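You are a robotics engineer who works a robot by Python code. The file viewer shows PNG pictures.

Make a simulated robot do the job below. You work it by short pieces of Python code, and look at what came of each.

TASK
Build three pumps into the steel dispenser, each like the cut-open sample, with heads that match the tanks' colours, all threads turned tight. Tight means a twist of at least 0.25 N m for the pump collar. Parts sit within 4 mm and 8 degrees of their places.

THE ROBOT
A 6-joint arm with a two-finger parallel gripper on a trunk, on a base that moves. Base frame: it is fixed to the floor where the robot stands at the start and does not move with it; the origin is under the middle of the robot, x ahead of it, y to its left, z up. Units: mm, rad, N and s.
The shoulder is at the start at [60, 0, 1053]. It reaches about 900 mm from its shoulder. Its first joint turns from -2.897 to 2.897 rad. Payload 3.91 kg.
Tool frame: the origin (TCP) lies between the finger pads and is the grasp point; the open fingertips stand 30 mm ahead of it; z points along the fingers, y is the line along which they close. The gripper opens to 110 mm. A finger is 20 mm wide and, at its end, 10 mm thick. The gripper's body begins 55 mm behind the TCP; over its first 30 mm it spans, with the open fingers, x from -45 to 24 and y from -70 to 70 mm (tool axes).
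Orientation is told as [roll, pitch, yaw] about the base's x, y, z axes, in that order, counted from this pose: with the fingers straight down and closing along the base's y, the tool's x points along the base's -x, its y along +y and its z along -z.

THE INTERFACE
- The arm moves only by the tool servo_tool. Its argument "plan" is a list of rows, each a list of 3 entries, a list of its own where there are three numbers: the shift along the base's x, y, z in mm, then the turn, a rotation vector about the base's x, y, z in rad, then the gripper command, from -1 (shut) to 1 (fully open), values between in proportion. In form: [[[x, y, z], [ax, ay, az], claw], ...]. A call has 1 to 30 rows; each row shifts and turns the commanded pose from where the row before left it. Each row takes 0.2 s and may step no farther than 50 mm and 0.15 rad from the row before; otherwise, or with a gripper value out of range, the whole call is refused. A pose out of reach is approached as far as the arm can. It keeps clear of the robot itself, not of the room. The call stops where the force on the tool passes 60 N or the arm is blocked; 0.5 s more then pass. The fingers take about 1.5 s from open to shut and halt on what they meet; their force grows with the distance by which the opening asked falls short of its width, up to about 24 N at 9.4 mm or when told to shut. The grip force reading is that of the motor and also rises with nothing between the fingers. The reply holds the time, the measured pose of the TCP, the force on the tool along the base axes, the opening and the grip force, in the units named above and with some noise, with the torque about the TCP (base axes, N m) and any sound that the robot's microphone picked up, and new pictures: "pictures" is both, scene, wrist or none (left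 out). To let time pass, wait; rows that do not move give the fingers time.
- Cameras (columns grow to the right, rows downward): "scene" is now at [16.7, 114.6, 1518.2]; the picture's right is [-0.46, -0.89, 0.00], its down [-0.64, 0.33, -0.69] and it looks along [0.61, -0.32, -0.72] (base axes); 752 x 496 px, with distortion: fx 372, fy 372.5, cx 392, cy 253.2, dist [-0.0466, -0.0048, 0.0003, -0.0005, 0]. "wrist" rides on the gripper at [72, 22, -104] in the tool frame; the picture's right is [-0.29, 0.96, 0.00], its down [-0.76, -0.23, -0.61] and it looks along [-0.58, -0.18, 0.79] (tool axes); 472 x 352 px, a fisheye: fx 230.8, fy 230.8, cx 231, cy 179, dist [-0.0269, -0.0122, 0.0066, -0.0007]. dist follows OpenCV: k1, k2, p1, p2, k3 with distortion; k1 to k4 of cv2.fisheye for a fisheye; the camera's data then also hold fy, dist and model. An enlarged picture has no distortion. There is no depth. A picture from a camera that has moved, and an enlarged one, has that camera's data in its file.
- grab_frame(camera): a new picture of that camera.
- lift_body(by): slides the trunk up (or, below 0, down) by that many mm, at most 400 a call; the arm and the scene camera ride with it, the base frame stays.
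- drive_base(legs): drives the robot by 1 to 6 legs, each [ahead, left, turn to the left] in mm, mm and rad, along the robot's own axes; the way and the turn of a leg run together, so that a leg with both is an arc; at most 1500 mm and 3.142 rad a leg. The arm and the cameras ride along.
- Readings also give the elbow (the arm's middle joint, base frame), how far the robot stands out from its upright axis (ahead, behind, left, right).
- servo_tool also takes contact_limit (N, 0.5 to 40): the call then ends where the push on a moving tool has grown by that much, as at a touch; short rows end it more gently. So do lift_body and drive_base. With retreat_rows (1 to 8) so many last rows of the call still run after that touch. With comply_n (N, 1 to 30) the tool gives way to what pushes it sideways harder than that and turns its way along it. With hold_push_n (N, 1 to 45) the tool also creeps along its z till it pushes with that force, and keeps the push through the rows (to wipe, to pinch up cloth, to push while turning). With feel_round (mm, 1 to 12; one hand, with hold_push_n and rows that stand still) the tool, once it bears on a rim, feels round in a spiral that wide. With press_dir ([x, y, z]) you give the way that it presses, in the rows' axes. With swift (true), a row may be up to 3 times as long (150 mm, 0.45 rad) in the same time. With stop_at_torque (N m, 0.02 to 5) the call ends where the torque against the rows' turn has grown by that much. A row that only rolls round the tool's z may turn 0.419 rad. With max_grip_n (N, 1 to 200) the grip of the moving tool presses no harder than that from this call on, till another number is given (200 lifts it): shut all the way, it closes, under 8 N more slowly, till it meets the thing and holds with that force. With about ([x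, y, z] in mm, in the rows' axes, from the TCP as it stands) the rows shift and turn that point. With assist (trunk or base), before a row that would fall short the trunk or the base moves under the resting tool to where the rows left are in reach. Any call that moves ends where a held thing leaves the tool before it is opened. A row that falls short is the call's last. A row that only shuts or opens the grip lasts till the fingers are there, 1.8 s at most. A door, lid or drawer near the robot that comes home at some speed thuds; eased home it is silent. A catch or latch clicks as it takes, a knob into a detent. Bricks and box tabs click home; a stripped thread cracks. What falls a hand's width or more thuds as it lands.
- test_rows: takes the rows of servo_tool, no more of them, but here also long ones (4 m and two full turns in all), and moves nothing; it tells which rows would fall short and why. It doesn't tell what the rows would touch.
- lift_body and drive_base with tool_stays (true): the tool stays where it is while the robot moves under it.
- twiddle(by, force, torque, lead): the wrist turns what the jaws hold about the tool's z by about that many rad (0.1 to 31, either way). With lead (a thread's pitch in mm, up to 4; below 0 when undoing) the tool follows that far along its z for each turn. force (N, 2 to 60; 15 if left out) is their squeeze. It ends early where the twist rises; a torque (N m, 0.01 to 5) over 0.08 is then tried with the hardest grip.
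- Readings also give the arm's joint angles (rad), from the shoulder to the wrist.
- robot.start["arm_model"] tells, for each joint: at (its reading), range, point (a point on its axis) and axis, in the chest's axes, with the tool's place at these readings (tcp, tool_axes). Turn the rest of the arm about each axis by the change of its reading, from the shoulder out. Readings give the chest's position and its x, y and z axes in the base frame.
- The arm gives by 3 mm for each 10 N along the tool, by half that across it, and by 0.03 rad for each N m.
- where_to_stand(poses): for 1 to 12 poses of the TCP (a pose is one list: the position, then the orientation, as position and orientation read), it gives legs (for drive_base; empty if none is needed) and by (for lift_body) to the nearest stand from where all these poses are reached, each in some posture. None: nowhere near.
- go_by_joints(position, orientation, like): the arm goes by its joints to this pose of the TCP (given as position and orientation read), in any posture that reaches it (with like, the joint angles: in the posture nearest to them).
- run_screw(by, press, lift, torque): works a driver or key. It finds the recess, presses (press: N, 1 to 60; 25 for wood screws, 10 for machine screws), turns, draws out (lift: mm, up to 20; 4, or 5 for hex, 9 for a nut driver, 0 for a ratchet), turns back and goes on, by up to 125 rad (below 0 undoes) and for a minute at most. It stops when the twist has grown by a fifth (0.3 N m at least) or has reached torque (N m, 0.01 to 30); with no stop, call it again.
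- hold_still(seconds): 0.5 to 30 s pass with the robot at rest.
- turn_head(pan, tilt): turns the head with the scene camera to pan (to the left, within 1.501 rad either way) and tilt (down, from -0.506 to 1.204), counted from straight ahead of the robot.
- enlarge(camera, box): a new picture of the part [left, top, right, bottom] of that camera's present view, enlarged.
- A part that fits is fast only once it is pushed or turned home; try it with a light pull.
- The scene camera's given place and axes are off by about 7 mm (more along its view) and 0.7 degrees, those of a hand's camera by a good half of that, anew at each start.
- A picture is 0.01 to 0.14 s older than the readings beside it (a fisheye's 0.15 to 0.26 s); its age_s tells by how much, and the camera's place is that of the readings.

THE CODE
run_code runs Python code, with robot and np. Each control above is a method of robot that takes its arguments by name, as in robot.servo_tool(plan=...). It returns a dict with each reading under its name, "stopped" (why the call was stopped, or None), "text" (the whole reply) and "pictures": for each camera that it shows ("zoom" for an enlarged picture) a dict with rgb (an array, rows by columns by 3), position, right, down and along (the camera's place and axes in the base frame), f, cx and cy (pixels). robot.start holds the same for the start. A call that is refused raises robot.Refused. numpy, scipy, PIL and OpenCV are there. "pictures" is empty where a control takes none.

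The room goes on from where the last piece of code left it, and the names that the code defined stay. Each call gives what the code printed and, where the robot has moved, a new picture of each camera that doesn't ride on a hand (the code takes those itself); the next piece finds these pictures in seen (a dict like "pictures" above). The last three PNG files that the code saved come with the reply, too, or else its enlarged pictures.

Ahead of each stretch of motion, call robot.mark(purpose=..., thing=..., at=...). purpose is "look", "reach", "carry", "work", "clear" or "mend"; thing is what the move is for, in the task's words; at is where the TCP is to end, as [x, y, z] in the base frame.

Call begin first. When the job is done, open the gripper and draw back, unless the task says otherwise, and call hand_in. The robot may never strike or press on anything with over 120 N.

Request:
begin()

```text
The code runs in /workdir/runs/start0.
clock: 0.0
position: [341.4, 294.4, 1149.1]
orientation: [-0.002, 0.0, 0.001]
force: [-0.5, 0.3, 0.2]
wrist_torque: [0.02, 0.0, -0.01]
opening: 110.0
grip_force: 0.1
joint angles: [-0.806, 0.286, 0.0, 1.363, 0.0, 1.492, 0.806]
elbow: [108.8, 52.4, 1411.2]
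trunk travel left (down, up): [-493.0, 97.0]
robot x, y, heading: [-1.1, 1.5, 0.002]
stands out: [396.0, 296.0, 365.0, 296.0]
chest position: [-0.0, 0.8, 1052.2]
chest axes: [[1.0, 0.0, -0.0003], [0.0, 1.0, -0.001], [0.0003, 0.001, 1.0]]
head pan, tilt: [-0.48, 0.805]
at 0 s; pictures: scene
```

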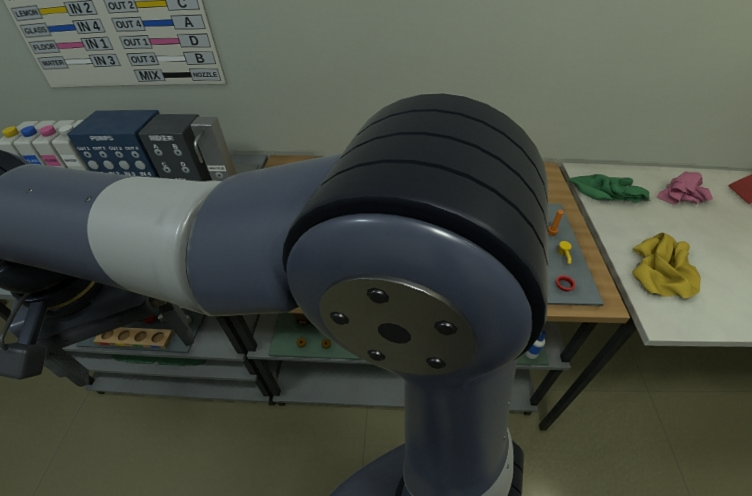

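```python
from PIL import Image
import json
print({k:v for k,v in robot.start.items() if k not in ('pictures','text')})
r=robot.grab_frame(camera='wrist')
p=r['pictures']['wrist']
print({k:v for k,v in p.items() if k!='rgb'})
Image.fromarray(p['rgb']).resize((944,704),Image.LANCZOS).save('w.png')
print({k:v for k,v in robot.start['pictures']['scene'].items() if k!='rgb'})
```

```text
{'stopped': None, 'clock': 0.0, 'position': [341.4, 294.4, 1149.1], 'orientation': [-0.002, 0.0, 0.001], 'force': [-0.5, 0.3, 0.2], 'wrist_torque': [0.02, 0.0, -0.01], 'opening': 110.0, 'grip_force': 0.1, 'joint angles': [-0.806, 0.286, 0.0, 1.363, 0.0, 1.492, 0.806], 'elbow': [108.8, 52.4, 1411.2], 'trunk travel left (down, up)': [-493.0, 97.0], 'robot x, y, heading': [-1.1, 1.5, 0.002], 'stands out': [396.0, 296.0, 365.0, 296.0], 'chest position': [-0.0, 0.8, 1052.2], 'chest axes': [[1.0, 0.0, -0.0003], [0.0, 1.0, -0.001], [0.0003, 0.001, 1.0]], 'head pan, tilt': [-0.48, 0.805], 'arm_model': {'at': [-0.80687, 0.28571, 0.0, 1.36345, 0.0, 1.49243, 0.80669], 'range': [[-2.86234, 2.86234], [-1.46608, 2.05949], [0.0, 0.0], [0.03491, 2.6529], [-2.86234, 2.86234], [-2.00713, 2.00713], [-3.00197, 3.00197]], 'point': [[59.8, -0.9, -165.5], [59.7, -1.1, 0.2], [81.0, 21.1, 105.0], [110.7, 51.9, 357.9], [183.2, 127.6, 319.7], [340.8, 292.1, 302.0], [340.9, 292.2, 232.0]], 'axis': [[0.0003, 0.001, -1.0], [-0.7221, 0.6918, 0.0005], [0.0, 0.0, 0.0], [-0.7221, 0.6918, 0.0005], [0.6897, 0.7199, -0.0774], [-0.7221, 0.6918, 0.0005], [0.0003, 0.0009, -1.0]], 'slides': [False, False, False, False, False, False, False], 'tcp': [340.9, 292.3, 97.0], 'tool_axes': [[-1.0, -0.0001, -0.0003], [-0.0001, 1.0, 0.0009], [0.0003, 0.0009, -1.0]]}}
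{'position': array([ 269.9,  317.9, 1252.7]), 'right': array([ 2.896e-01,  9.571e-01, -4.000e-04]), 'down': array([ 0.7595, -0.2296,  0.6085]), 'along': array([ 0.5824, -0.1766, -0.7935]), 'f': 230.8, 'cx': 231.0, 'cy': 179.0, 'fy': 230.8, 'dist': array([-0.0269, -0.0122,  0.0066, -0.0007]), 'model': 'fisheye', 'age_s': 0.212}
{'position': array([  16.7,  114.6, 1518.2]), 'right': array([-0.4622, -0.8868,  0.001 ]), 'down': array([-0.6396,  0.3326, -0.6931]), 'along': array([ 0.6142, -0.321 , -0.7209]), 'f': 372.0, 'cx': 392.0, 'cy': 253.2, 'fy': 372.5, 'dist': array([-0.0466, -0.0048,  0.0003, -0.0005,  0.    ]), 'model': 'radial', 'age_s': 0.043}
at 0 s; pictures: w.png
```

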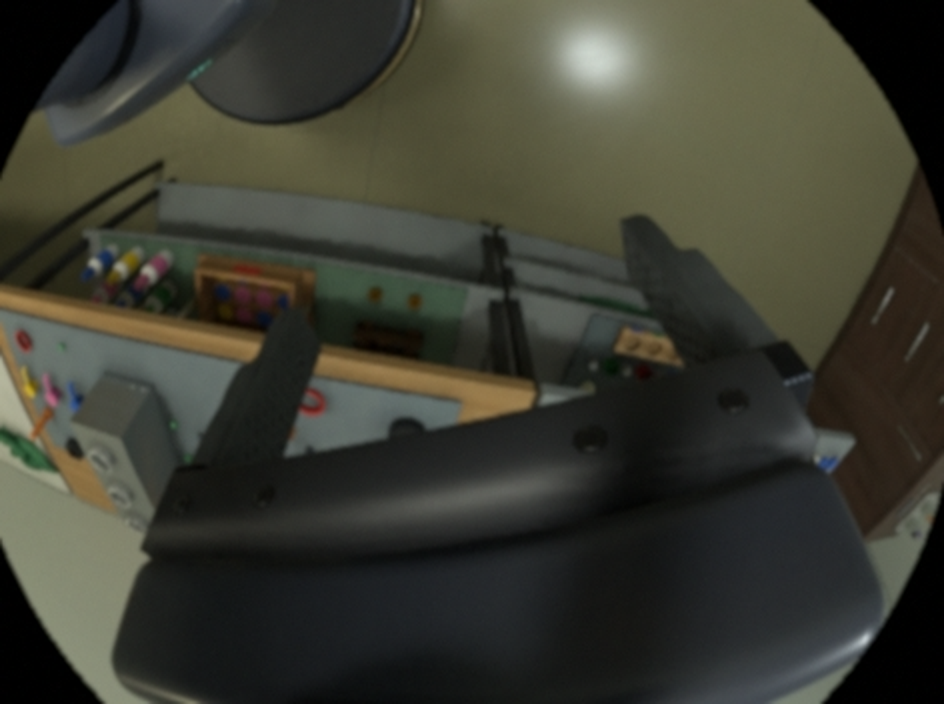

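```python
import cv2
def zoom(cam,box,name=None):
    r=robot.enlarge(camera=cam,box=[int(b) for b in box])
    p=r['pictures']['zoom']
    if name: Image.fromarray(p['rgb']).save(name)
    return p
z1=zoom('wrist',[0,140,130,270],'a.png')
print({k:v for k,v in z1.items() if k!='rgb'}, z1['rgb'].shape)
z2=zoom('scene',[520,180,644,330],'b.png')
print({k:v for k,v in z2.items() if k!='rgb'}, z2['rgb'].shape)
z3=zoom('wrist',[120,160,260,260],'c.png')
```

```text
{'position': array([ 269.9,  317.9, 1252.7]), 'right': array([ 2.896e-01,  9.571e-01, -4.000e-04]), 'down': array([ 0.7595, -0.2296,  0.6085]), 'along': array([ 0.5824, -0.1766, -0.7935]), 'f': 193.6, 'cx': 415.1, 'cy': 56.6, 'age_s': 0.212} (472, 472, 3)
{'position': array([  16.7,  114.6, 1518.2]), 'right': array([-0.4622, -0.8868,  0.001 ]), 'down': array([-0.6396,  0.3326, -0.6931]), 'along': array([ 0.6142, -0.321 , -0.7209]), 'f': 1202.0, 'cx': -250.6, 'cy': 242.6, 'age_s': 0.043} (497, 752, 3)
at 0 s; pictures: a.png, b.png, c.png
```

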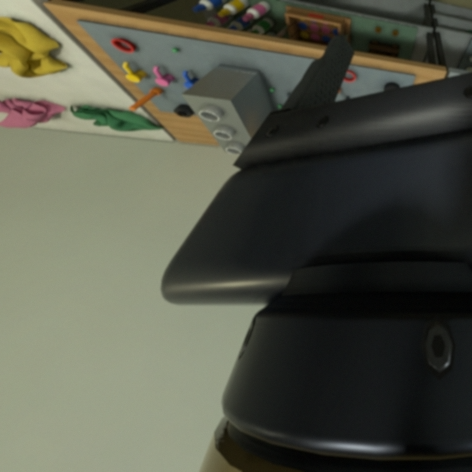

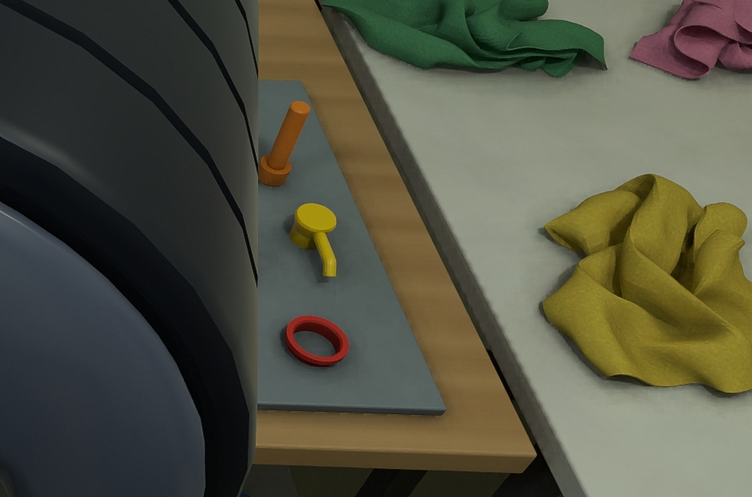

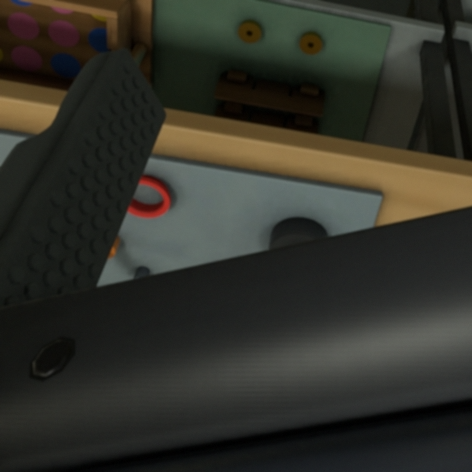

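```python
from scipy.spatial.transform import Rotation as Rot
R0=np.diag([-1.,1,-1])
def Rof(o): return Rot.from_euler('xyz',o).as_matrix()@R0
def Oof(R): return Rot.from_matrix(R@R0.T).as_euler('xyz')
S={'last':robot.start,'claw':1.0}
def claw_of(mm): return float(np.clip(mm/55.-1,-1,1))
def show(r):
    print({k:r.get(k) for k in ('clock','stopped','position','orientation','force','wrist_torque','opening','grip_force','joint angles')})
def upd(r):
    S['last']=r; return r
def cur():
    r=S['last']; return np.array(r['position'],float), Rof(r['orientation'])
def rows_to(wps,speed=40.,rs=0.12,claw=None,start=None,ease=True,smooth=25.):
    """wps: list of (pos, R or None). Flowing path through the way points."""
    p0,Ra=start if start is not None else cur()
    P=[p0];Rs=[Ra]
    for w in wps:
        P.append(np.array(w[0],float)); Rs.append(Rs[-1] if w[1] is None else w[1])
    # dense
    dp=[];dr=[];T=[0]
    dense=[(P[0],Rs[0])]
    for i in range(len(P)-1):
        rv=Rot.from_matrix(Rs[i+1]@Rs[i].T).as_rotvec()
        sp=speed[i] if isinstance(speed,(list,tuple)) else speed
        t=max(np.linalg.norm(P[i+1]-P[i])/sp,np.linalg.norm(rv)/rs,1e-3)
        n=max(int(t*20),2)
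        for k in range(1,n+1):
            dense.append((P[i]+(P[i+1]-P[i])*k/n,Rot.from_rotvec(rv*k/n).as_matrix()@Rs[i])); T.append(T[-1]+t/n)
    T=np.array(T);tot=T[-1]
    if ease:
        n=max(int(np.ceil(tot+1.0)),2)
        w=np.ones(n)
        if n>=4: w[0]=w[-1]=0.5
        if n>=8: w[0]=w[-1]=0.35; w[1]=w[-2]=0.75
        while tot/w.sum()>1.0:
            w=np.insert(w,len(w)//2,1.0)
    else:
        w=np.ones(max(int(np.ceil(tot)),1))
    ts=np.cumsum(w)/w.sum()*tot
    DP=np.array([d[0] for d in dense])
    rows=[];pp,RR=dense[0]
    c=S['claw'] if claw is None else claw
    for j,t in enumerate(ts):
        i=min(np.searchsorted(T,t-1e-9),len(T)-1)
        p=np.array([np.interp(t,T,DP[:,a]) for a in range(3)])
        R=dense[i][1]
        cc=c(j,len(ts)) if callable(c) else c
        rows.append([(p-pp).tolist(),Rot.from_matrix(R@RR.T).as_rotvec().tolist(),float(cc)])
        pp,RR=p,R
    return rows
def servo(rows,**k):
    r=None
    for i in range(0,len(rows),30):
        r=upd(robot.servo_tool(plan=rows[i:i+30],**k))
        S['claw']=rows[i:i+30][-1][2]
        if r['stopped']: break
    return r
def go(wps,speed=40.,rs=0.12,claw=None,ease=True,**k):
    r=servo(rows_to(wps,speed,rs,claw,ease=ease),**k); show(r); return r
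def Ryaw(y): return Rof([0,0,y])
robot.mark(purpose='look',thing='steel dispenser and pump parts',at=[440,490,1100])
r=go([([440,490,1100],Ryaw(-0.48))])
```

```text
{'clock': 2.4, 'stopped': None, 'position': [440.8, 488.7, 1099.6], 'orientation': [0.002, -0.001, -0.479], 'force': [0.6, 0.1, 0.1], 'wrist_torque': [0.01, -0.03, 0.01], 'opening': 110.0, 'grip_force': 0.0, 'joint angles': [-0.908, 0.958, 0.0, 0.468, 0.002, 1.712, 1.388]}
at 2 s; pictures: scene
```

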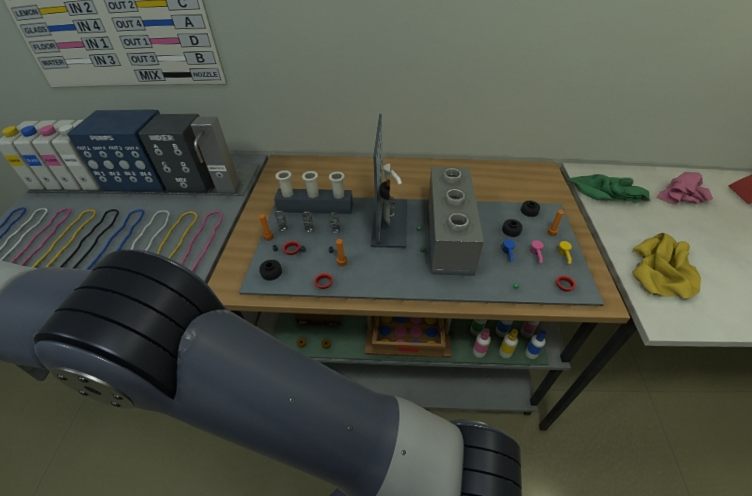

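```python
A0=seen['scene']
print({k:v for k,v in A0.items() if k!='rgb'})
zA=zoom('scene',[235,160,425,300],'a.png')
zB=zoom('scene',[410,160,610,305],'b.png')
zC=zoom('scene',[330,150,450,255],'c.png')
```

```text
{'position': array([  17.3,  115.5, 1518.1]), 'right': array([-0.4622, -0.8868,  0.0017]), 'down': array([-0.6398,  0.3321, -0.693 ]), 'along': array([ 0.614 , -0.3214, -0.7209]), 'f': 372.0, 'cx': 392.0, 'cy': 253.2, 'fy': 372.5, 'dist': array([-0.0466, -0.0048,  0.0003, -0.0005,  0.    ]), 'model': 'radial', 'age_s': 0.036}
at 2 s; pictures: a.png, b.png, c.png
```

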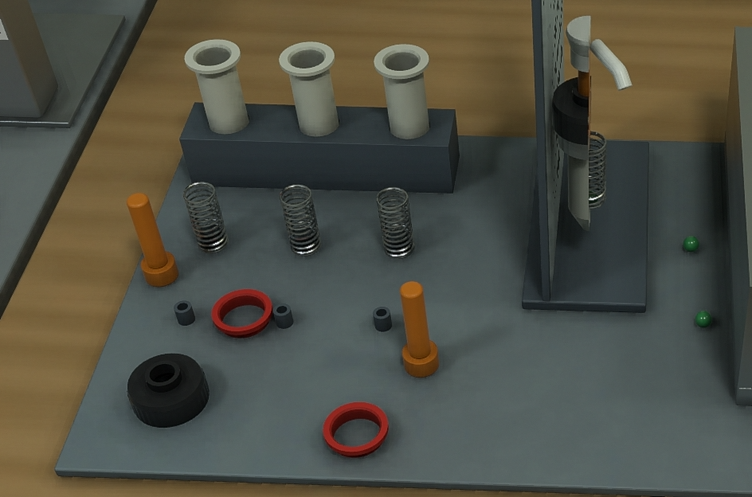

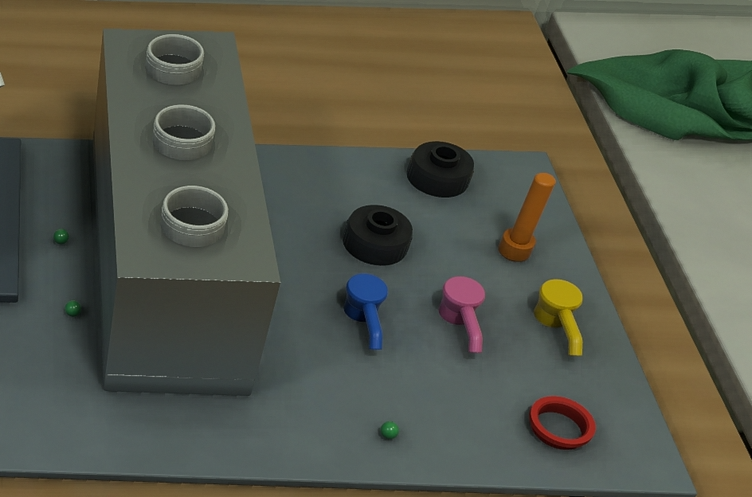

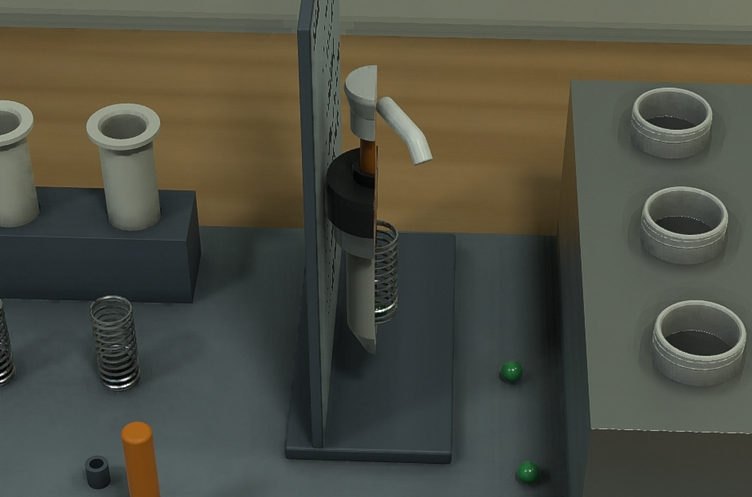

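```python
rw=robot.grab_frame(camera='wrist'); W1=rw['pictures']['wrist']
Image.fromarray(W1['rgb']).resize((944,704),Image.LANCZOS).save('w.png')
zD=zoom('scene',[345,105,425,200],'a.png')
zE=zoom('scene',[410,160,500,280],'b.png')
print(zD['f'],zE['f'])
```

```text
1924.1 1532.4
at 2 s; pictures: w.png, a.png, b.png
```

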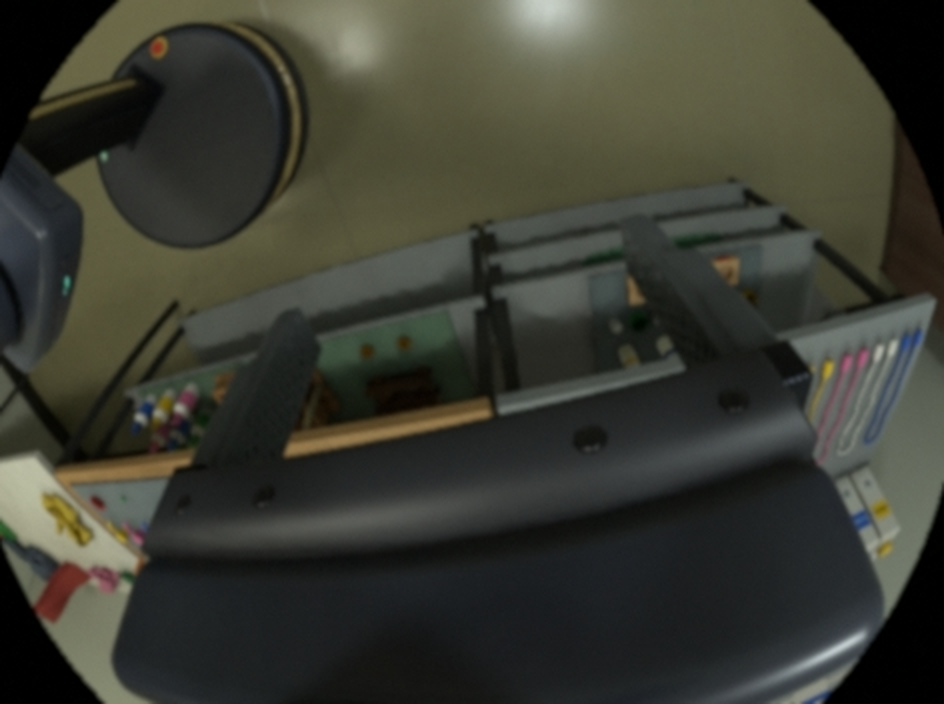

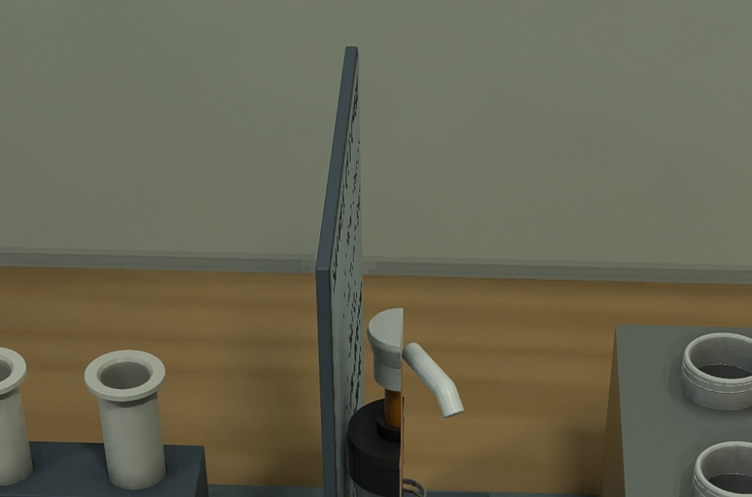

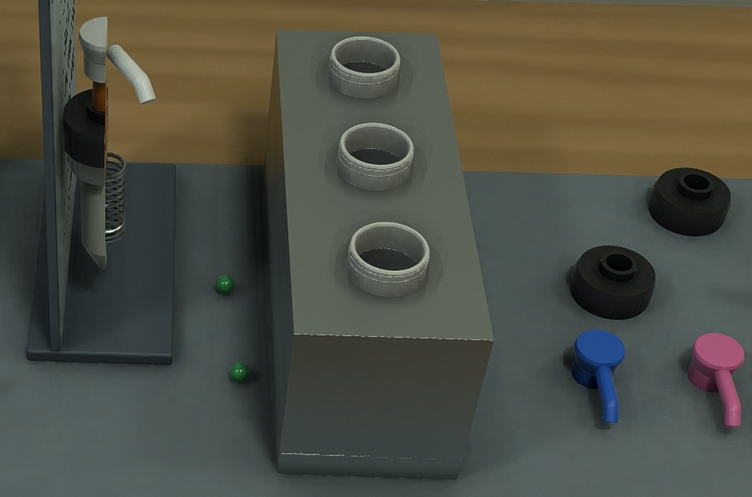

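```python
def ray(p,u,v):
    f=p['f'];fy=p.get('fy',f)
    K=np.array([[f,0,p['cx']],[0,fy,p['cy']],[0,0,1.]])
    if p.get('model')=='fisheye':
        x,y=cv2.fisheye.undistortPoints(np.array([[[u,v]]],float),K,np.array(p['dist'],float))[0,0]
    elif p.get('model')=='radial':
        x,y=cv2.undistortPoints(np.array([[[u,v]]],float),K,np.array(p['dist'],float))[0,0]
    else: x,y=(u-p['cx'])/f,(v-p['cy'])/fy
    d=np.array(p['along'])+x*np.array(p['right'])+y*np.array(p['down'])
    return np.array(p['position'],float),d/np.linalg.norm(d)
def proj(p,X):
    X=np.atleast_2d(np.array(X,float))-np.array(p['position'])
    c=np.stack([X@p['right'],X@p['down'],X@p['along']],1)
    f=p['f'];fy=p.get('fy',f)
    K=np.array([[f,0,p['cx']],[0,fy,p['cy']],[0,0,1.]])
    if p.get('model')=='fisheye':
        r=np.hypot(c[:,0],c[:,1]);th=np.arctan2(r,c[:,2]);k=p['dist']
        td=th*(1+k[0]*th**2+k[1]*th**4+k[2]*th**6+k[3]*th**8)
        o=np.stack([f*td*c[:,0]/np.maximum(r,1e-9)+p['cx'],fy*td*c[:,1]/np.maximum(r,1e-9)+p['cy']],1)
    elif p.get('model')=='radial':
        o=cv2.projectPoints(c,np.zeros(3),np.zeros(3),K,np.array(p['dist'],float))[0][:,0]
    else: o=np.stack([f*c[:,0]/c[:,2]+p['cx'],fy*c[:,1]/c[:,2]+p['cy']],1)
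    return o if len(o)>1 else o[0]
def onz(p,u,v,z):
    o,d=ray(p,u,v); return o+d*(z-o[2])/d[2]
def tri(*obs):
    A=np.zeros((3,3));b=np.zeros(3);L=[]
    for p,u,v in obs:
        o,d=ray(p,u,v);M=np.eye(3)-np.outer(d,d);A+=M;b+=M@o;L.append((o,M))
    X=np.linalg.solve(A,b)
    return X.round(1),[round(float(np.linalg.norm(M@(X-o))),1) for o,M in L]
np.set_printoptions(suppress=True,precision=2,linewidth=160)
print(tri((z2,317,338),(z1,123,44)))
print(tri((zA,356,426),(z3,146,195)))
print(tri((zA,56,470),(z3,382,194)))
print(tri((zB,389,430),(z1,177,48)))
print(tri((A0,628,318),(W1,28,237)))
```

```text
(array([ 323.7, -525.7,  818.4]), [4.4, 4.4])
(array([618. ,  -8.1, 801.6]), [4.2, 4.2])
(array([696.7, 190.2, 780. ]), [3.6, 3.6])
(array([ 378.6, -416. ,  808.2]), [4.8, 4.8])
(array([ 187.8, -603.6,  793.4]), [1.7, 1.7])
at 2 s; pictures: none, as the robot has not moved
```

```python
Z=800
c1=onz(zA,56,470,Z); c2=onz(zB,694,493,Z); c3=onz(zB,548,152,Z)
print(c1,c2,c3, np.arctan2(*(c1-c2)[1::-1])-np.pi/2, np.arctan2(*(c3-c2)[1::-1]))
TH=np.arctan2(*(c1-c2)[1::-1])-np.pi/2
def T(p): 
    c,s=np.cos(TH),np.sin(TH); return np.array([c*p[0]+s*p[1],-s*p[0]+c*p[1],p[2]])
for n,p,u,v,h in [('matFL',zA,56,470,0),('matFR',zB,694,493,0),('matBR',zB,548,152,0),('ring1',zA,356,424,8),('ring2',zA,242,308,8),('ring3',zB,563,418,8),
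 ('ball1',zB,389,430,5),('ball2',zB,61,236,5),('ball3',zB,72,309,5),('col1',zA,163,372,28),('col2',zB,380,216,28),('col3',zB,445,152,28),
 ('pist1',zA,160,275,0),('pist2',zA,420,364,0),('pist3',zB,515,250,0),('spr1',zA,211,242,0),('spr2',zA,305,245,0),('spr3',zA,399,247,0),
 ('small1',zA,185,318,0),('small2',zA,284,321,0),('small3',zA,383,324,0),('blue',zB,367,288,28),('pink',zB,463,290,28),('yel',zB,561,294,28),
 ('dispFL',zB,105,390,0),('dispFR',zB,251,394,0),('sampFL',zA,523,308,0),('sampFR',zA,645,311,0),('sampBR',zA,649,143,8),('rackFL',zA,191,186,0),('rackFR',zA,454,191,0)]:
    X=onz(p,u,v,Z+h); print(n,X,T(X))
for h in (100,110,120,130,140):
    print(h,T(onz(zB,117,277,Z+h)),T(onz(zB,280,282,Z+h)),T(onz(zB,104,30,Z+h)),T(onz(zB,195,202,Z+h+15)),T(onz(zB,184,120,Z+h+15)),T(onz(zB,175,48,Z+h+15)))
for h in (200,220,240,260,280):
    print(h,T(onz(zD,323,270,Z+h)),T(onz(zD,352,48,Z+h)))
print(T(onz(zA,546,297,Z+8)))
```

```text
[683.05 188.13 800.  ] [ 244.76 -578.23  800.  ] [ 574.64 -772.11  800.  ] -0.5195062154136978 -0.5313374639047764
matFL [683.05 188.13 800.  ] [499.53 502.41 800.  ]
matFR [ 244.76 -578.23  800.  ] [ 499.53 -380.43  800.  ]
matBR [ 574.64 -772.11  800.  ] [ 882.14 -384.96  800.  ]
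ring1 [619.82  -8.61 808.  ] [542.32 300.23 808.  ]
ring2 [769.08  28.56 808.  ] [653.43 406.6  808.  ]
ring3 [ 333.78 -540.26  808.  ] [ 557.96 -303.27  808.  ]
ball1 [ 385.39 -421.76  805.  ] [ 543.92 -174.79  805.  ]
ball2 [ 676.86 -315.61  805.  ] [744.25  62.06 805.  ]
ball3 [ 598.26 -279.68  805.  ] [658.18  54.23 805.  ]
col1 [711.32  99.71 828.  ] [567.97 439.69 828.  ]
col2 [ 554.62 -549.91  828.  ] [ 754.45 -202.01  828.  ]
col3 [ 594.65 -656.99  828.  ] [ 842.36 -275.09  828.  ]
pist1 [843.49  74.39 800.  ] [695.27 483.33 800.  ]
pist2 [659.45 -72.43 800.  ] [608.4  264.51 800.  ]
pist3 [ 490.24 -649.28  800.  ] [ 747.9  -320.24  800.  ]
spr1 [862.99  27.57 800.  ] [735.45 452.36 800.  ]
spr2 [824.29 -39.17 800.  ] [734.98 375.22 800.  ]
spr3 [ 786.88 -106.06  800.  ] [735.72 298.58 800.  ]
small1 [787.16  69.64 800.  ] [648.73 451.24 800.  ]
small2 [749.03   3.17 800.  ] [648.63 374.61 800.  ]
small3 [711.05 -63.03 800.  ] [648.52 298.29 800.  ]
blue [ 492.67 -484.31  828.  ] [ 668.1  -175.82  828.  ]
pink [ 456.22 -549.69  828.  ] [ 668.92 -250.67  828.  ]
yel [ 417.53 -614.61  828.  ] [ 667.56 -326.24  828.  ]
dispFL [ 517.12 -260.75  800.  ] [578.35  30.38 800.  ]
dispFR [ 463.01 -356.33  800.  ] [578.83 -79.46 800.  ]
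sampFL [ 677.33 -165.5   800.  ] [670.13 192.6  800.  ]
sampFR [ 630.92 -247.81  800.  ] [670.7   98.11 800.  ]
sampBR [ 803.38 -347.11  808.  ] [869.7   97.52 808.  ]
rackFL [940.29  22.79 800.  ] [804.91 486.59 800.  ]
rackFR [ 831.1  -173.43  800.  ] [807.55 262.05 800.  ]
100 [597.93  29.09 900.  ] [597.55 -85.76 900.  ] [910.76  27.46 900.  ] [664.08 -29.64 915.  ] [763.01 -29.36 915.  ] [862.9  -29.63 915.  ]
110 [587.58  30.38 910.  ] [587.2  -82.62 910.  ] [895.34  28.78 910.  ] [652.37 -27.34 925.  ] [749.66 -27.07 925.  ] [847.89 -27.34 925.  ]
120 [577.22  31.67 920.  ] [576.85 -79.47 920.  ] [879.92  30.09 920.  ] [640.65 -25.05 935.  ] [736.31 -24.78 935.  ] [832.88 -25.04 935.  ]
130 [566.86  32.96 930.  ] [566.49 -76.32 930.  ] [864.5   31.41 930.  ] [628.94 -22.75 945.  ] [722.96 -22.49 945.  ] [817.87 -22.75 945.  ]
140 [556.5   34.25 940.  ] [556.14 -73.17 940.  ] [849.08  32.73 940.  ] [617.23 -20.45 955.  ] [709.6  -20.19 955.  ] [802.86 -20.45 955.  ]
200 [ 800.52  185.35 1000.  ] [1041.25  185.5  1000.  ]
220 [ 767.99  182.4  1020.  ] [ 999.43  182.55 1020.  ]
240 [ 735.45  179.45 1040.  ] [ 957.6   179.59 1040.  ]
260 [ 702.92  176.49 1060.  ] [ 915.77  176.63 1060.  ]
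280 [ 670.38  173.54 1080.  ] [ 873.94  173.67 1080.  ]
[674.87 174.85 808.  ]
at 2 s; pictures: none, as the robot has not moved
```

```python
def tiles(cam,x0,y0,x1,y1,w=120,h=80,ov=20):
    out=[]
    nx=int(np.ceil((x1-x0-ov)/(w-ov)));ny=int(np.ceil((y1-y0-ov)/(h-ov)))
    for yy in np.linspace(y0,y1-h,max(ny,1)):
        for xx in np.linspace(x0,x1-w,max(nx,1)):
            out.append(zoom(cam,[xx,yy,xx+w,yy+h]))
    return out
TA=tiles('scene',235,150,615,315)
print(len(TA),[t['f'] for t in TA])
def best(tl,X):
    b=None
    for t in tl:
        u,v=proj(t,X);H,W=t['rgb'].shape[:2]
        m=min(u,W-u,v,H-v)
        if b is None or m>b[0]: b=(m,t)
    return b[1]
Image.fromarray(best(TA,[749,3,810])['rgb']).save('a.png')
Image.fromarray(best(TA,[870,-60,880])['rgb']).save('b.png')
Image.fromarray(best(TA,[490,-580,820])['rgb']).save('c.png')
```

```text
12 [2275.4, 2296.7, 2280.7, 2239.3, 2294.1, 2307.5, 2296.7, 2251.2, 2294.1, 2307.5, 2296.7, 2252.9]
at 2 s; pictures: a.png, b.png, c.png
```

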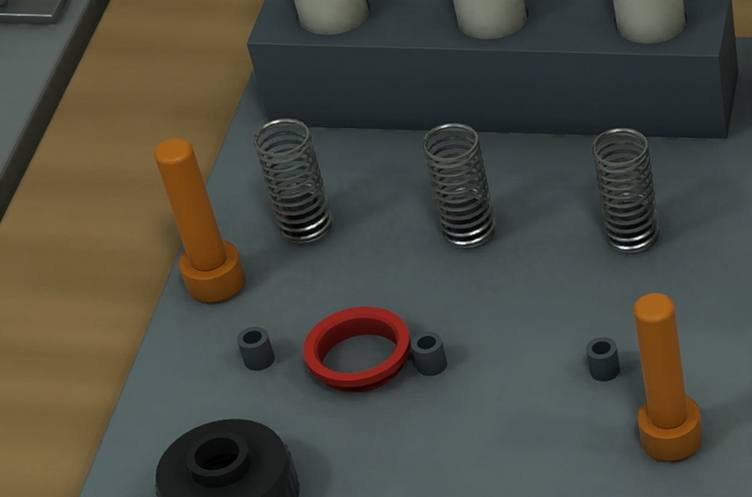

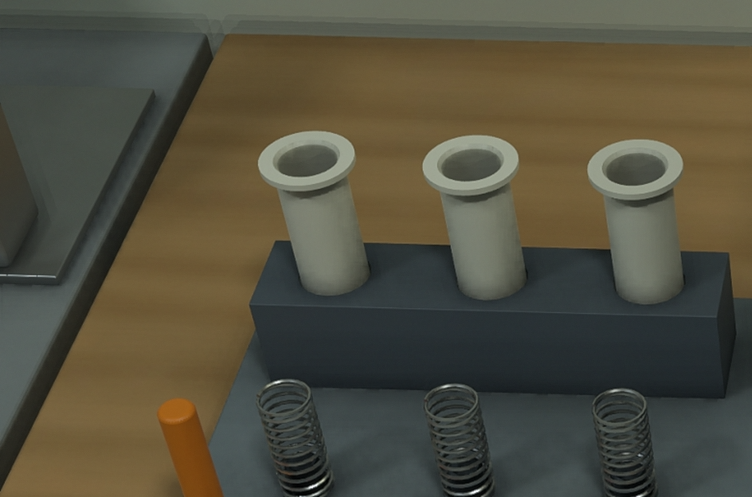

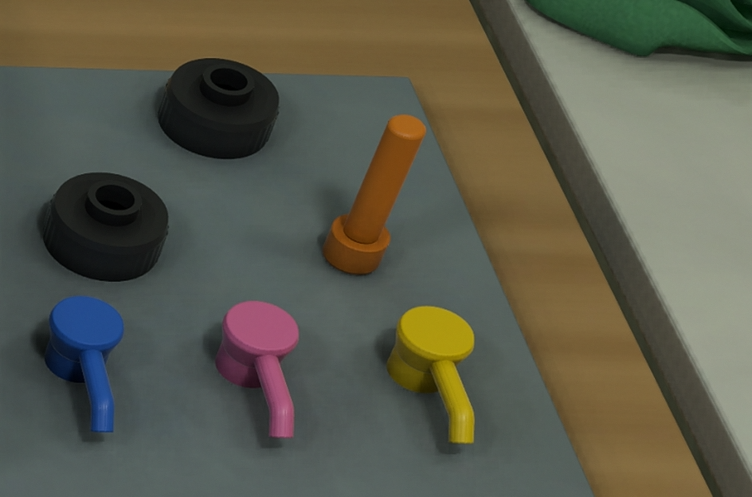

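```python
def B(t):
    c,s=np.cos(TH),np.sin(TH); return np.array([c*t[0]-s*t[1],s*t[0]+c*t[1]]+list(t[2:]))
def leg_to(xy,head):
    x,y,h=S['last']['robot x, y, heading']
    d=np.array(xy[:2])-[x,y]; c,s=np.cos(h),np.sin(h); d=np.array([c*d[0]+s*d[1],-s*d[0]+c*d[1]])
    th=head-h
    if abs(th)>1e-3:
        V=np.array([[np.sin(th),-(1-np.cos(th))],[1-np.cos(th),np.sin(th)]])/th
        d=np.linalg.solve(V,d)
    return [float(d[0]),float(d[1]),float(th)]
robot.mark(purpose='look',thing='cut-open sample',at=[440,490,1180])
r=upd(robot.lift_body(by=80)); show(r)
leg=leg_to(B([110,-280]),-0.92); print(leg)
robot.mark(purpose='look',thing='cut-open sample',at=[612,-351,1180])
r=upd(robot.drive_base(legs=[leg])); print(r['text'])
```

```text
{'clock': 4.0, 'stopped': None, 'position': [440.7, 489.1, 1178.6], 'orientation': [0.002, -0.001, -0.479], 'force': [0.3, 0.6, 0.1], 'wrist_torque': [0.01, -0.03, 0.0], 'opening': 110.0, 'grip_force': 0.1, 'joint angles': [-0.908, 0.956, 0.0, 0.468, 0.002, 1.716, 1.388]}
[97.95077721879551, -297.4199121586736, -0.922]
clock: 6.6
position: [614.3, -351.9, 1179.1]
orientation: [0.001, 0.001, -1.403]
force: [-0.6, 0.3, -1.0]
wrist_torque: [0.01, 0.0, 0.01]
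opening: 110.0
grip_force: 0.1
joint angles: [-0.909, 0.96, 0.0, 0.461, 0.002, 1.717, 1.388]
elbow: [276.3, -346.9, 1366.1]
trunk travel left (down, up): [-571.0, 19.0]
robot x, y, heading: [-41.1, -291.2, -0.927]
stands out: [496.0, 296.0, 566.0, 296.0]
chest position: [-39.7, -295.1, 1130.7]
chest axes: [[0.6033, -0.7975, -0.0011], [0.7975, 0.6033, -0.0007], [0.0012, -0.0004, 1.0]]
head pan, tilt: [-0.48, 0.805]
at 7 s; pictures: scene
```

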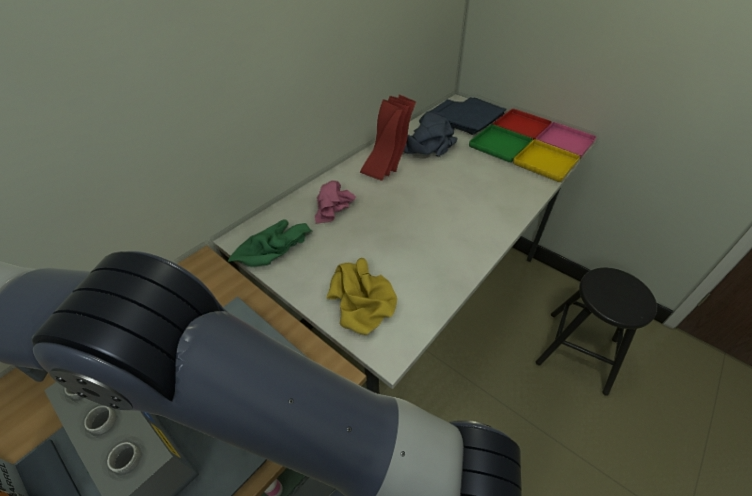

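```python
W2=robot.grab_frame(camera='wrist')['pictures']['wrist']
Image.fromarray(W2['rgb']).resize((944,704),Image.LANCZOS).save('w.png')
TW2=tiles('wrist',20,60,452,260,w=110,h=82,ov=15)
r=upd(robot.turn_head(pan=0.75,tilt=0.85))
tgt=[333.,-540.,1040.]
robot.mark(purpose='reach',thing='red ring (gasket)',at=tgt)
r=go([(tgt,Ryaw(TH))])
```

```text
{'clock': 11.2, 'stopped': None, 'position': [330.9, -540.2, 1039.6], 'orientation': [0.007, 0.001, -0.523], 'force': [-0.2, 0.2, -0.7], 'wrist_torque': [0.0, -0.02, -0.01], 'opening': 110.0, 'grip_force': 0.1, 'joint angles': [-0.386, 0.471, 0.0, 1.738, 0.005, 0.932, -0.017]}
at 11 s; pictures: scene, w.png
```

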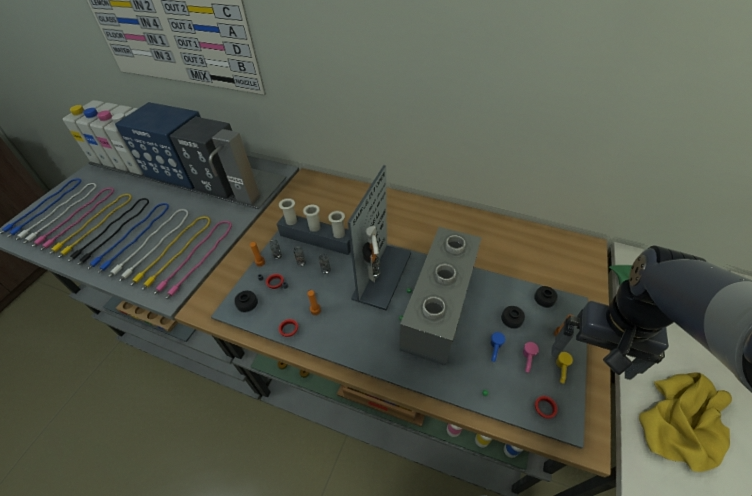

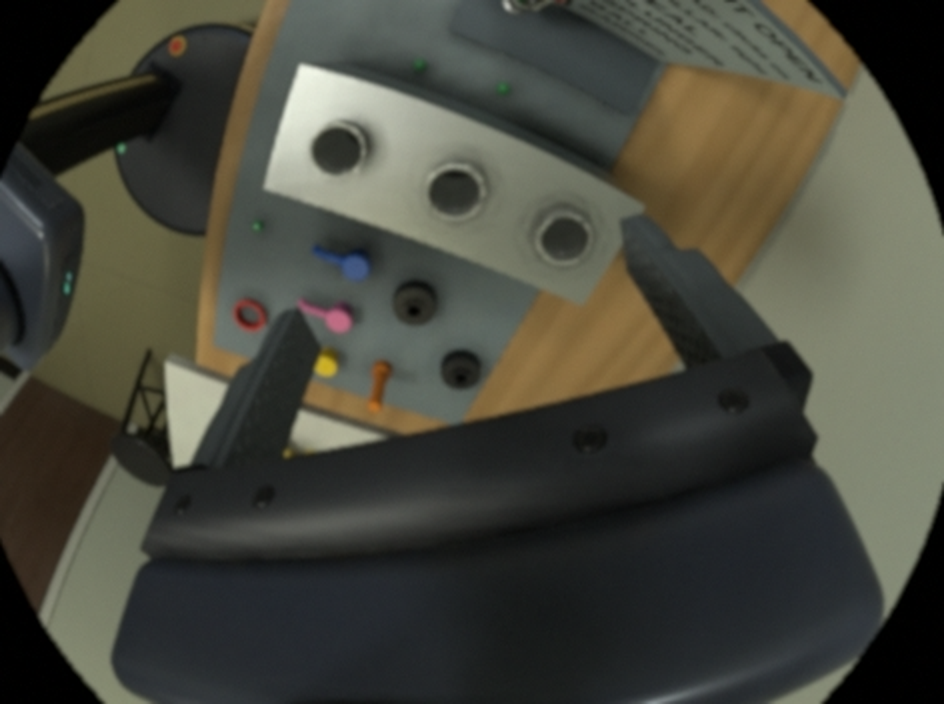

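```python
B0=seen['scene']
print({k:v for k,v in B0.items() if k!='rgb'})
TB=tiles('scene',215,160,615,440)
s1=zoom('scene',[315,215,435,295],'a.png')
s2=zoom('scene',[315,160,435,240],'b.png')
s3=zoom('scene',[390,225,500,370],'c.png')
```

```text
{'position': array([ 128.8, -169.3, 1593.2]), 'right': array([-0.17, -0.99,  0.  ]), 'down': array([-0.74,  0.13, -0.66]), 'along': array([ 0.65, -0.11, -0.75]), 'f': 372.0, 'cx': 392.0, 'cy': 253.2, 'fy': 372.5, 'dist': array([-0.05, -0.  ,  0.  , -0.  ,  0.  ]), 'model': 'radial', 'age_s': 0.023}
at 11 s; pictures: a.png, b.png, c.png
```

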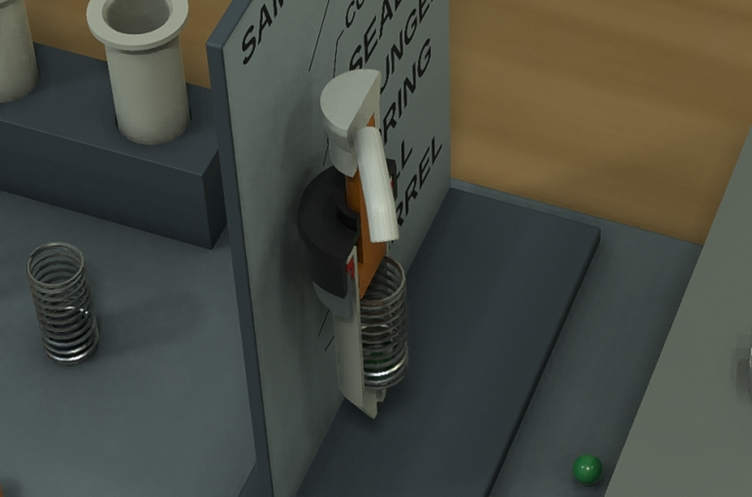

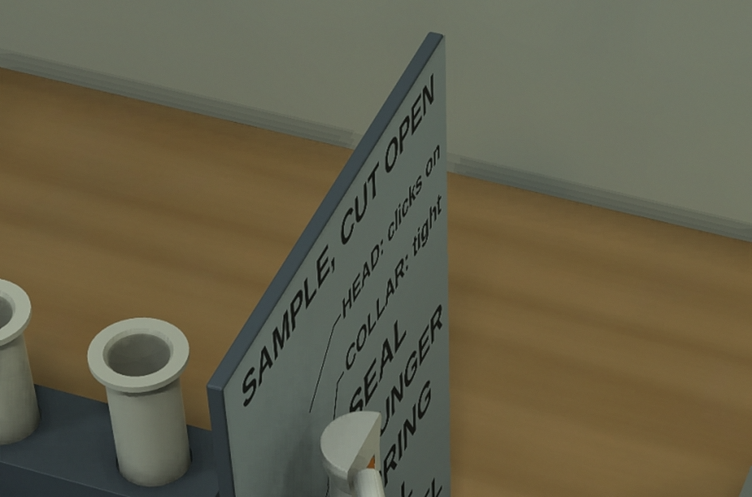

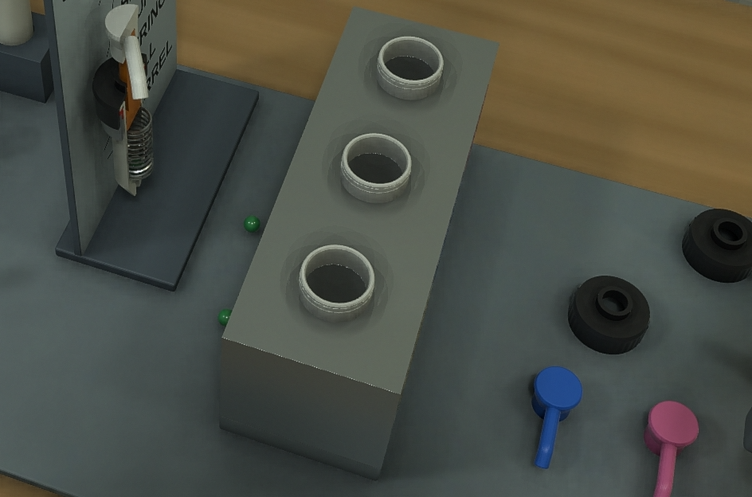

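```python
print(tri((zD,323,270),(s2,217,387)),T(tri((zD,323,270),(s2,217,387))[0]))
print(T(tri((zD,352,48),(s2,436,35))[0]))
X,e=tri((zC,377,66),(s1,379,70)); print(T(X),e)
X2,e=tri((zC,373,352),(s1,375,418)); print(T(X2),e)
def rectify(p,o,du,dv,W,H):
    uu,vv=np.meshgrid(np.arange(W),np.arange(H))
    P=np.array(o)[None]+uu.reshape(-1,1)*np.array(du)[None]+vv.reshape(-1,1)*np.array(dv)[None]
    q=proj(p,P).astype(np.float32)
    return cv2.remap(p['rgb'],q[:,0].reshape(H,W),q[:,1].reshape(H,W),cv2.INTER_CUBIC)
lat=T(X)[1]
s4=zoom('scene',[350,222,400,288])
print(s4['f'])
im=rectify(s4,B([650,lat,1040]),B([0.25,0,0]),[0,0,-0.25],600,960)
Image.fromarray(np.clip(im*1.5,0,255).astype(np.uint8)).save('a.png')
Image.fromarray(np.clip(s4['rgb'][:,200:550]*1.5,0,255).astype(np.uint8)).resize((700,994),Image.LANCZOS).save('b.png')
W3=robot.grab_frame(camera='wrist')['pictures']['wrist']
Image.fromarray(W3['rgb']).resize((944,704),Image.LANCZOS).save('w.png')
```

```text
(array([ 659.5, -177.5, 1086.9]), [1.0, 1.0]) [ 660.61  173.33 1086.9 ]
[ 855.21  172.88 1089.7 ]
[ 718.04  142.81 1032.6 ] [1.3, 1.3]
[699.34 143.87 857.3 ] [0.3, 0.3]
2803.4
at 11 s; pictures: a.png, b.png, w.png
```

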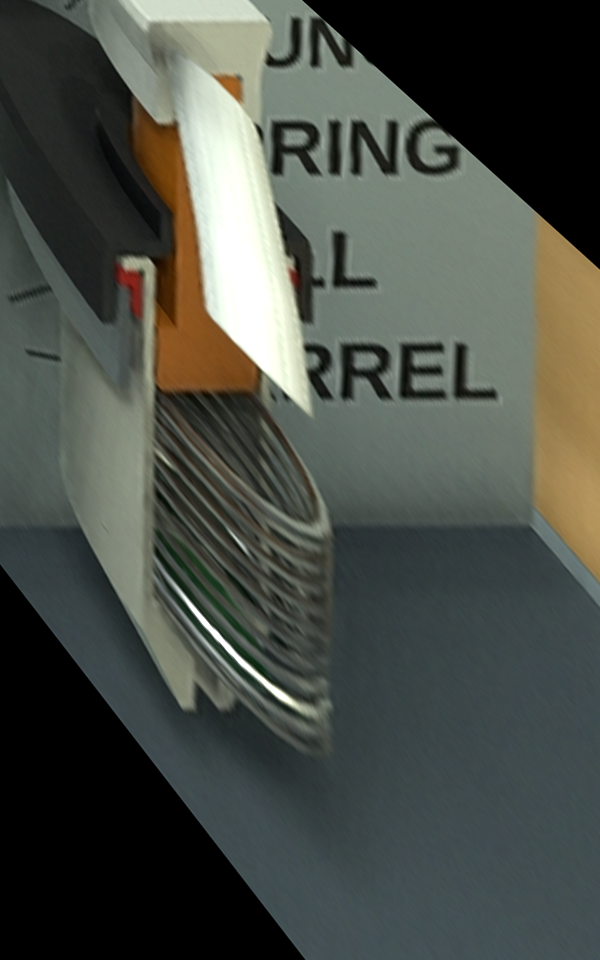

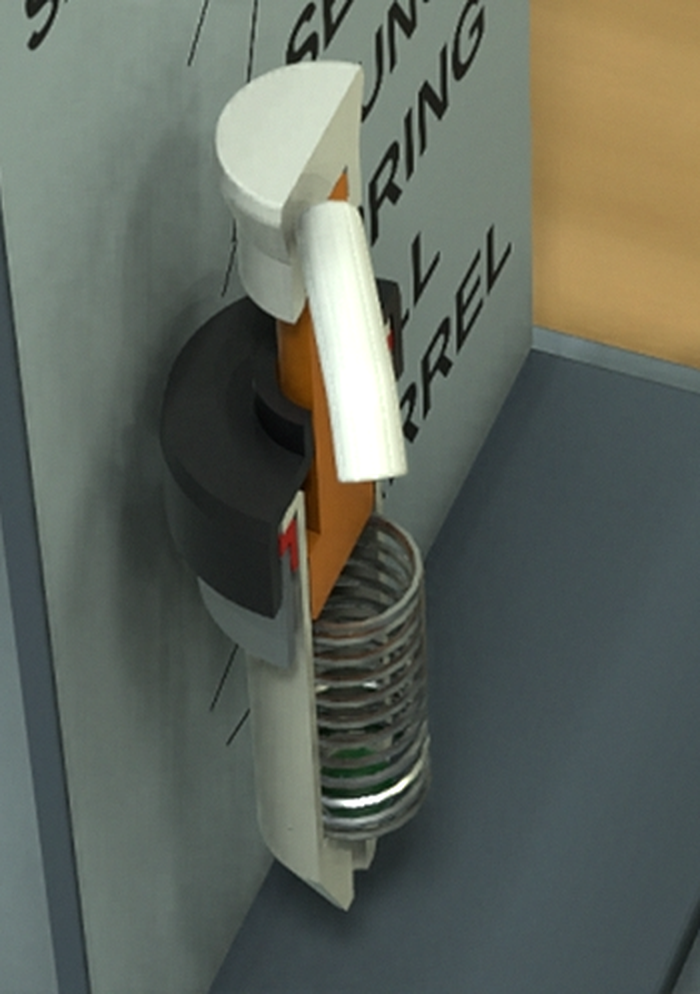

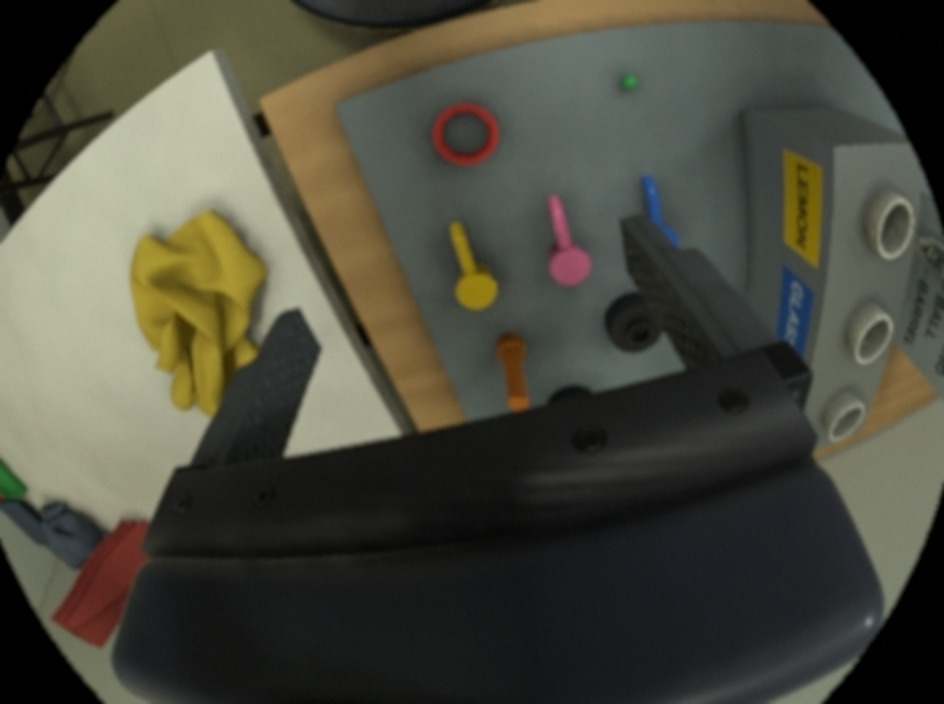

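```python
def zat(cam,base,X,half=30,name=None):
    u,v=proj(base,X)
    H,W=base['rgb'].shape[:2]
    hw=half*W/H
    box=[max(0,u-hw),max(0,v-half),min(W,u+hw),min(H,v+half)]
    return zoom(cam,box,name)
def mosaic(ims,name,cols=3,scale=1.0):
    ims=[cv2.resize(i,None,fx=scale,fy=scale,interpolation=cv2.INTER_CUBIC) if scale!=1 else i for i in ims]
    h=max(i.shape[0] for i in ims);w=max(i.shape[1] for i in ims)
    rows=int(np.ceil(len(ims)/cols));M=np.zeros((rows*h,min(cols,len(ims))*w,3),np.uint8)
    for k,i in enumerate(ims): M[(k//cols)*h:(k//cols)*h+i.shape[0],(k%cols)*w:(k%cols)*w+i.shape[1]]=i
    Image.fromarray(M).save(name)
TW3=[zoom('wrist',b) for b in ([193,37,273,97],[275,12,355,72],[200,100,300,165],[385,80,470,140],[395,135,470,195],[380,180,460,240],[120,130,200,190],[290,95,370,155])]
print([(t['f'],t['rgb'].shape) for t in TW3])
mosaic([t['rgb'] for t in TW3],'a.png')
for i in range(5):
    r=robot.grab_frame(camera='wrist'); print(r.get('position'),r.get('orientation'),r['pictures']['wrist']['position'],np.round(r['pictures']['wrist']['along'],4).tolist())
print(r.keys())
```

```text
[(1150.5, (472, 472, 3)), (806.8, (472, 472, 3)), (1016.3, (472, 472, 3)), (243.5, (472, 472, 3)), (456.3, (472, 472, 3)), (478.2, (472, 472, 3)), (1177.2, (472, 472, 3)), (981.8, (472, 472, 3))]
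None None [ 280.2 -486.2 1143.6] [0.4156, -0.4405, -0.7958]
None None [ 280.2 -486.2 1143.6] [0.4156, -0.4405, -0.7958]
None None [ 280.2 -486.2 1143.6] [0.4156, -0.4405, -0.7958]
None None [ 280.2 -486.2 1143.6] [0.4156, -0.4405, -0.7958]
None None [ 280.2 -486.2 1143.6] [0.4156, -0.4405, -0.7958]
dict_keys(['stopped', 'text', 'taken', 'pictures'])
at 11 s; pictures: a.png
```

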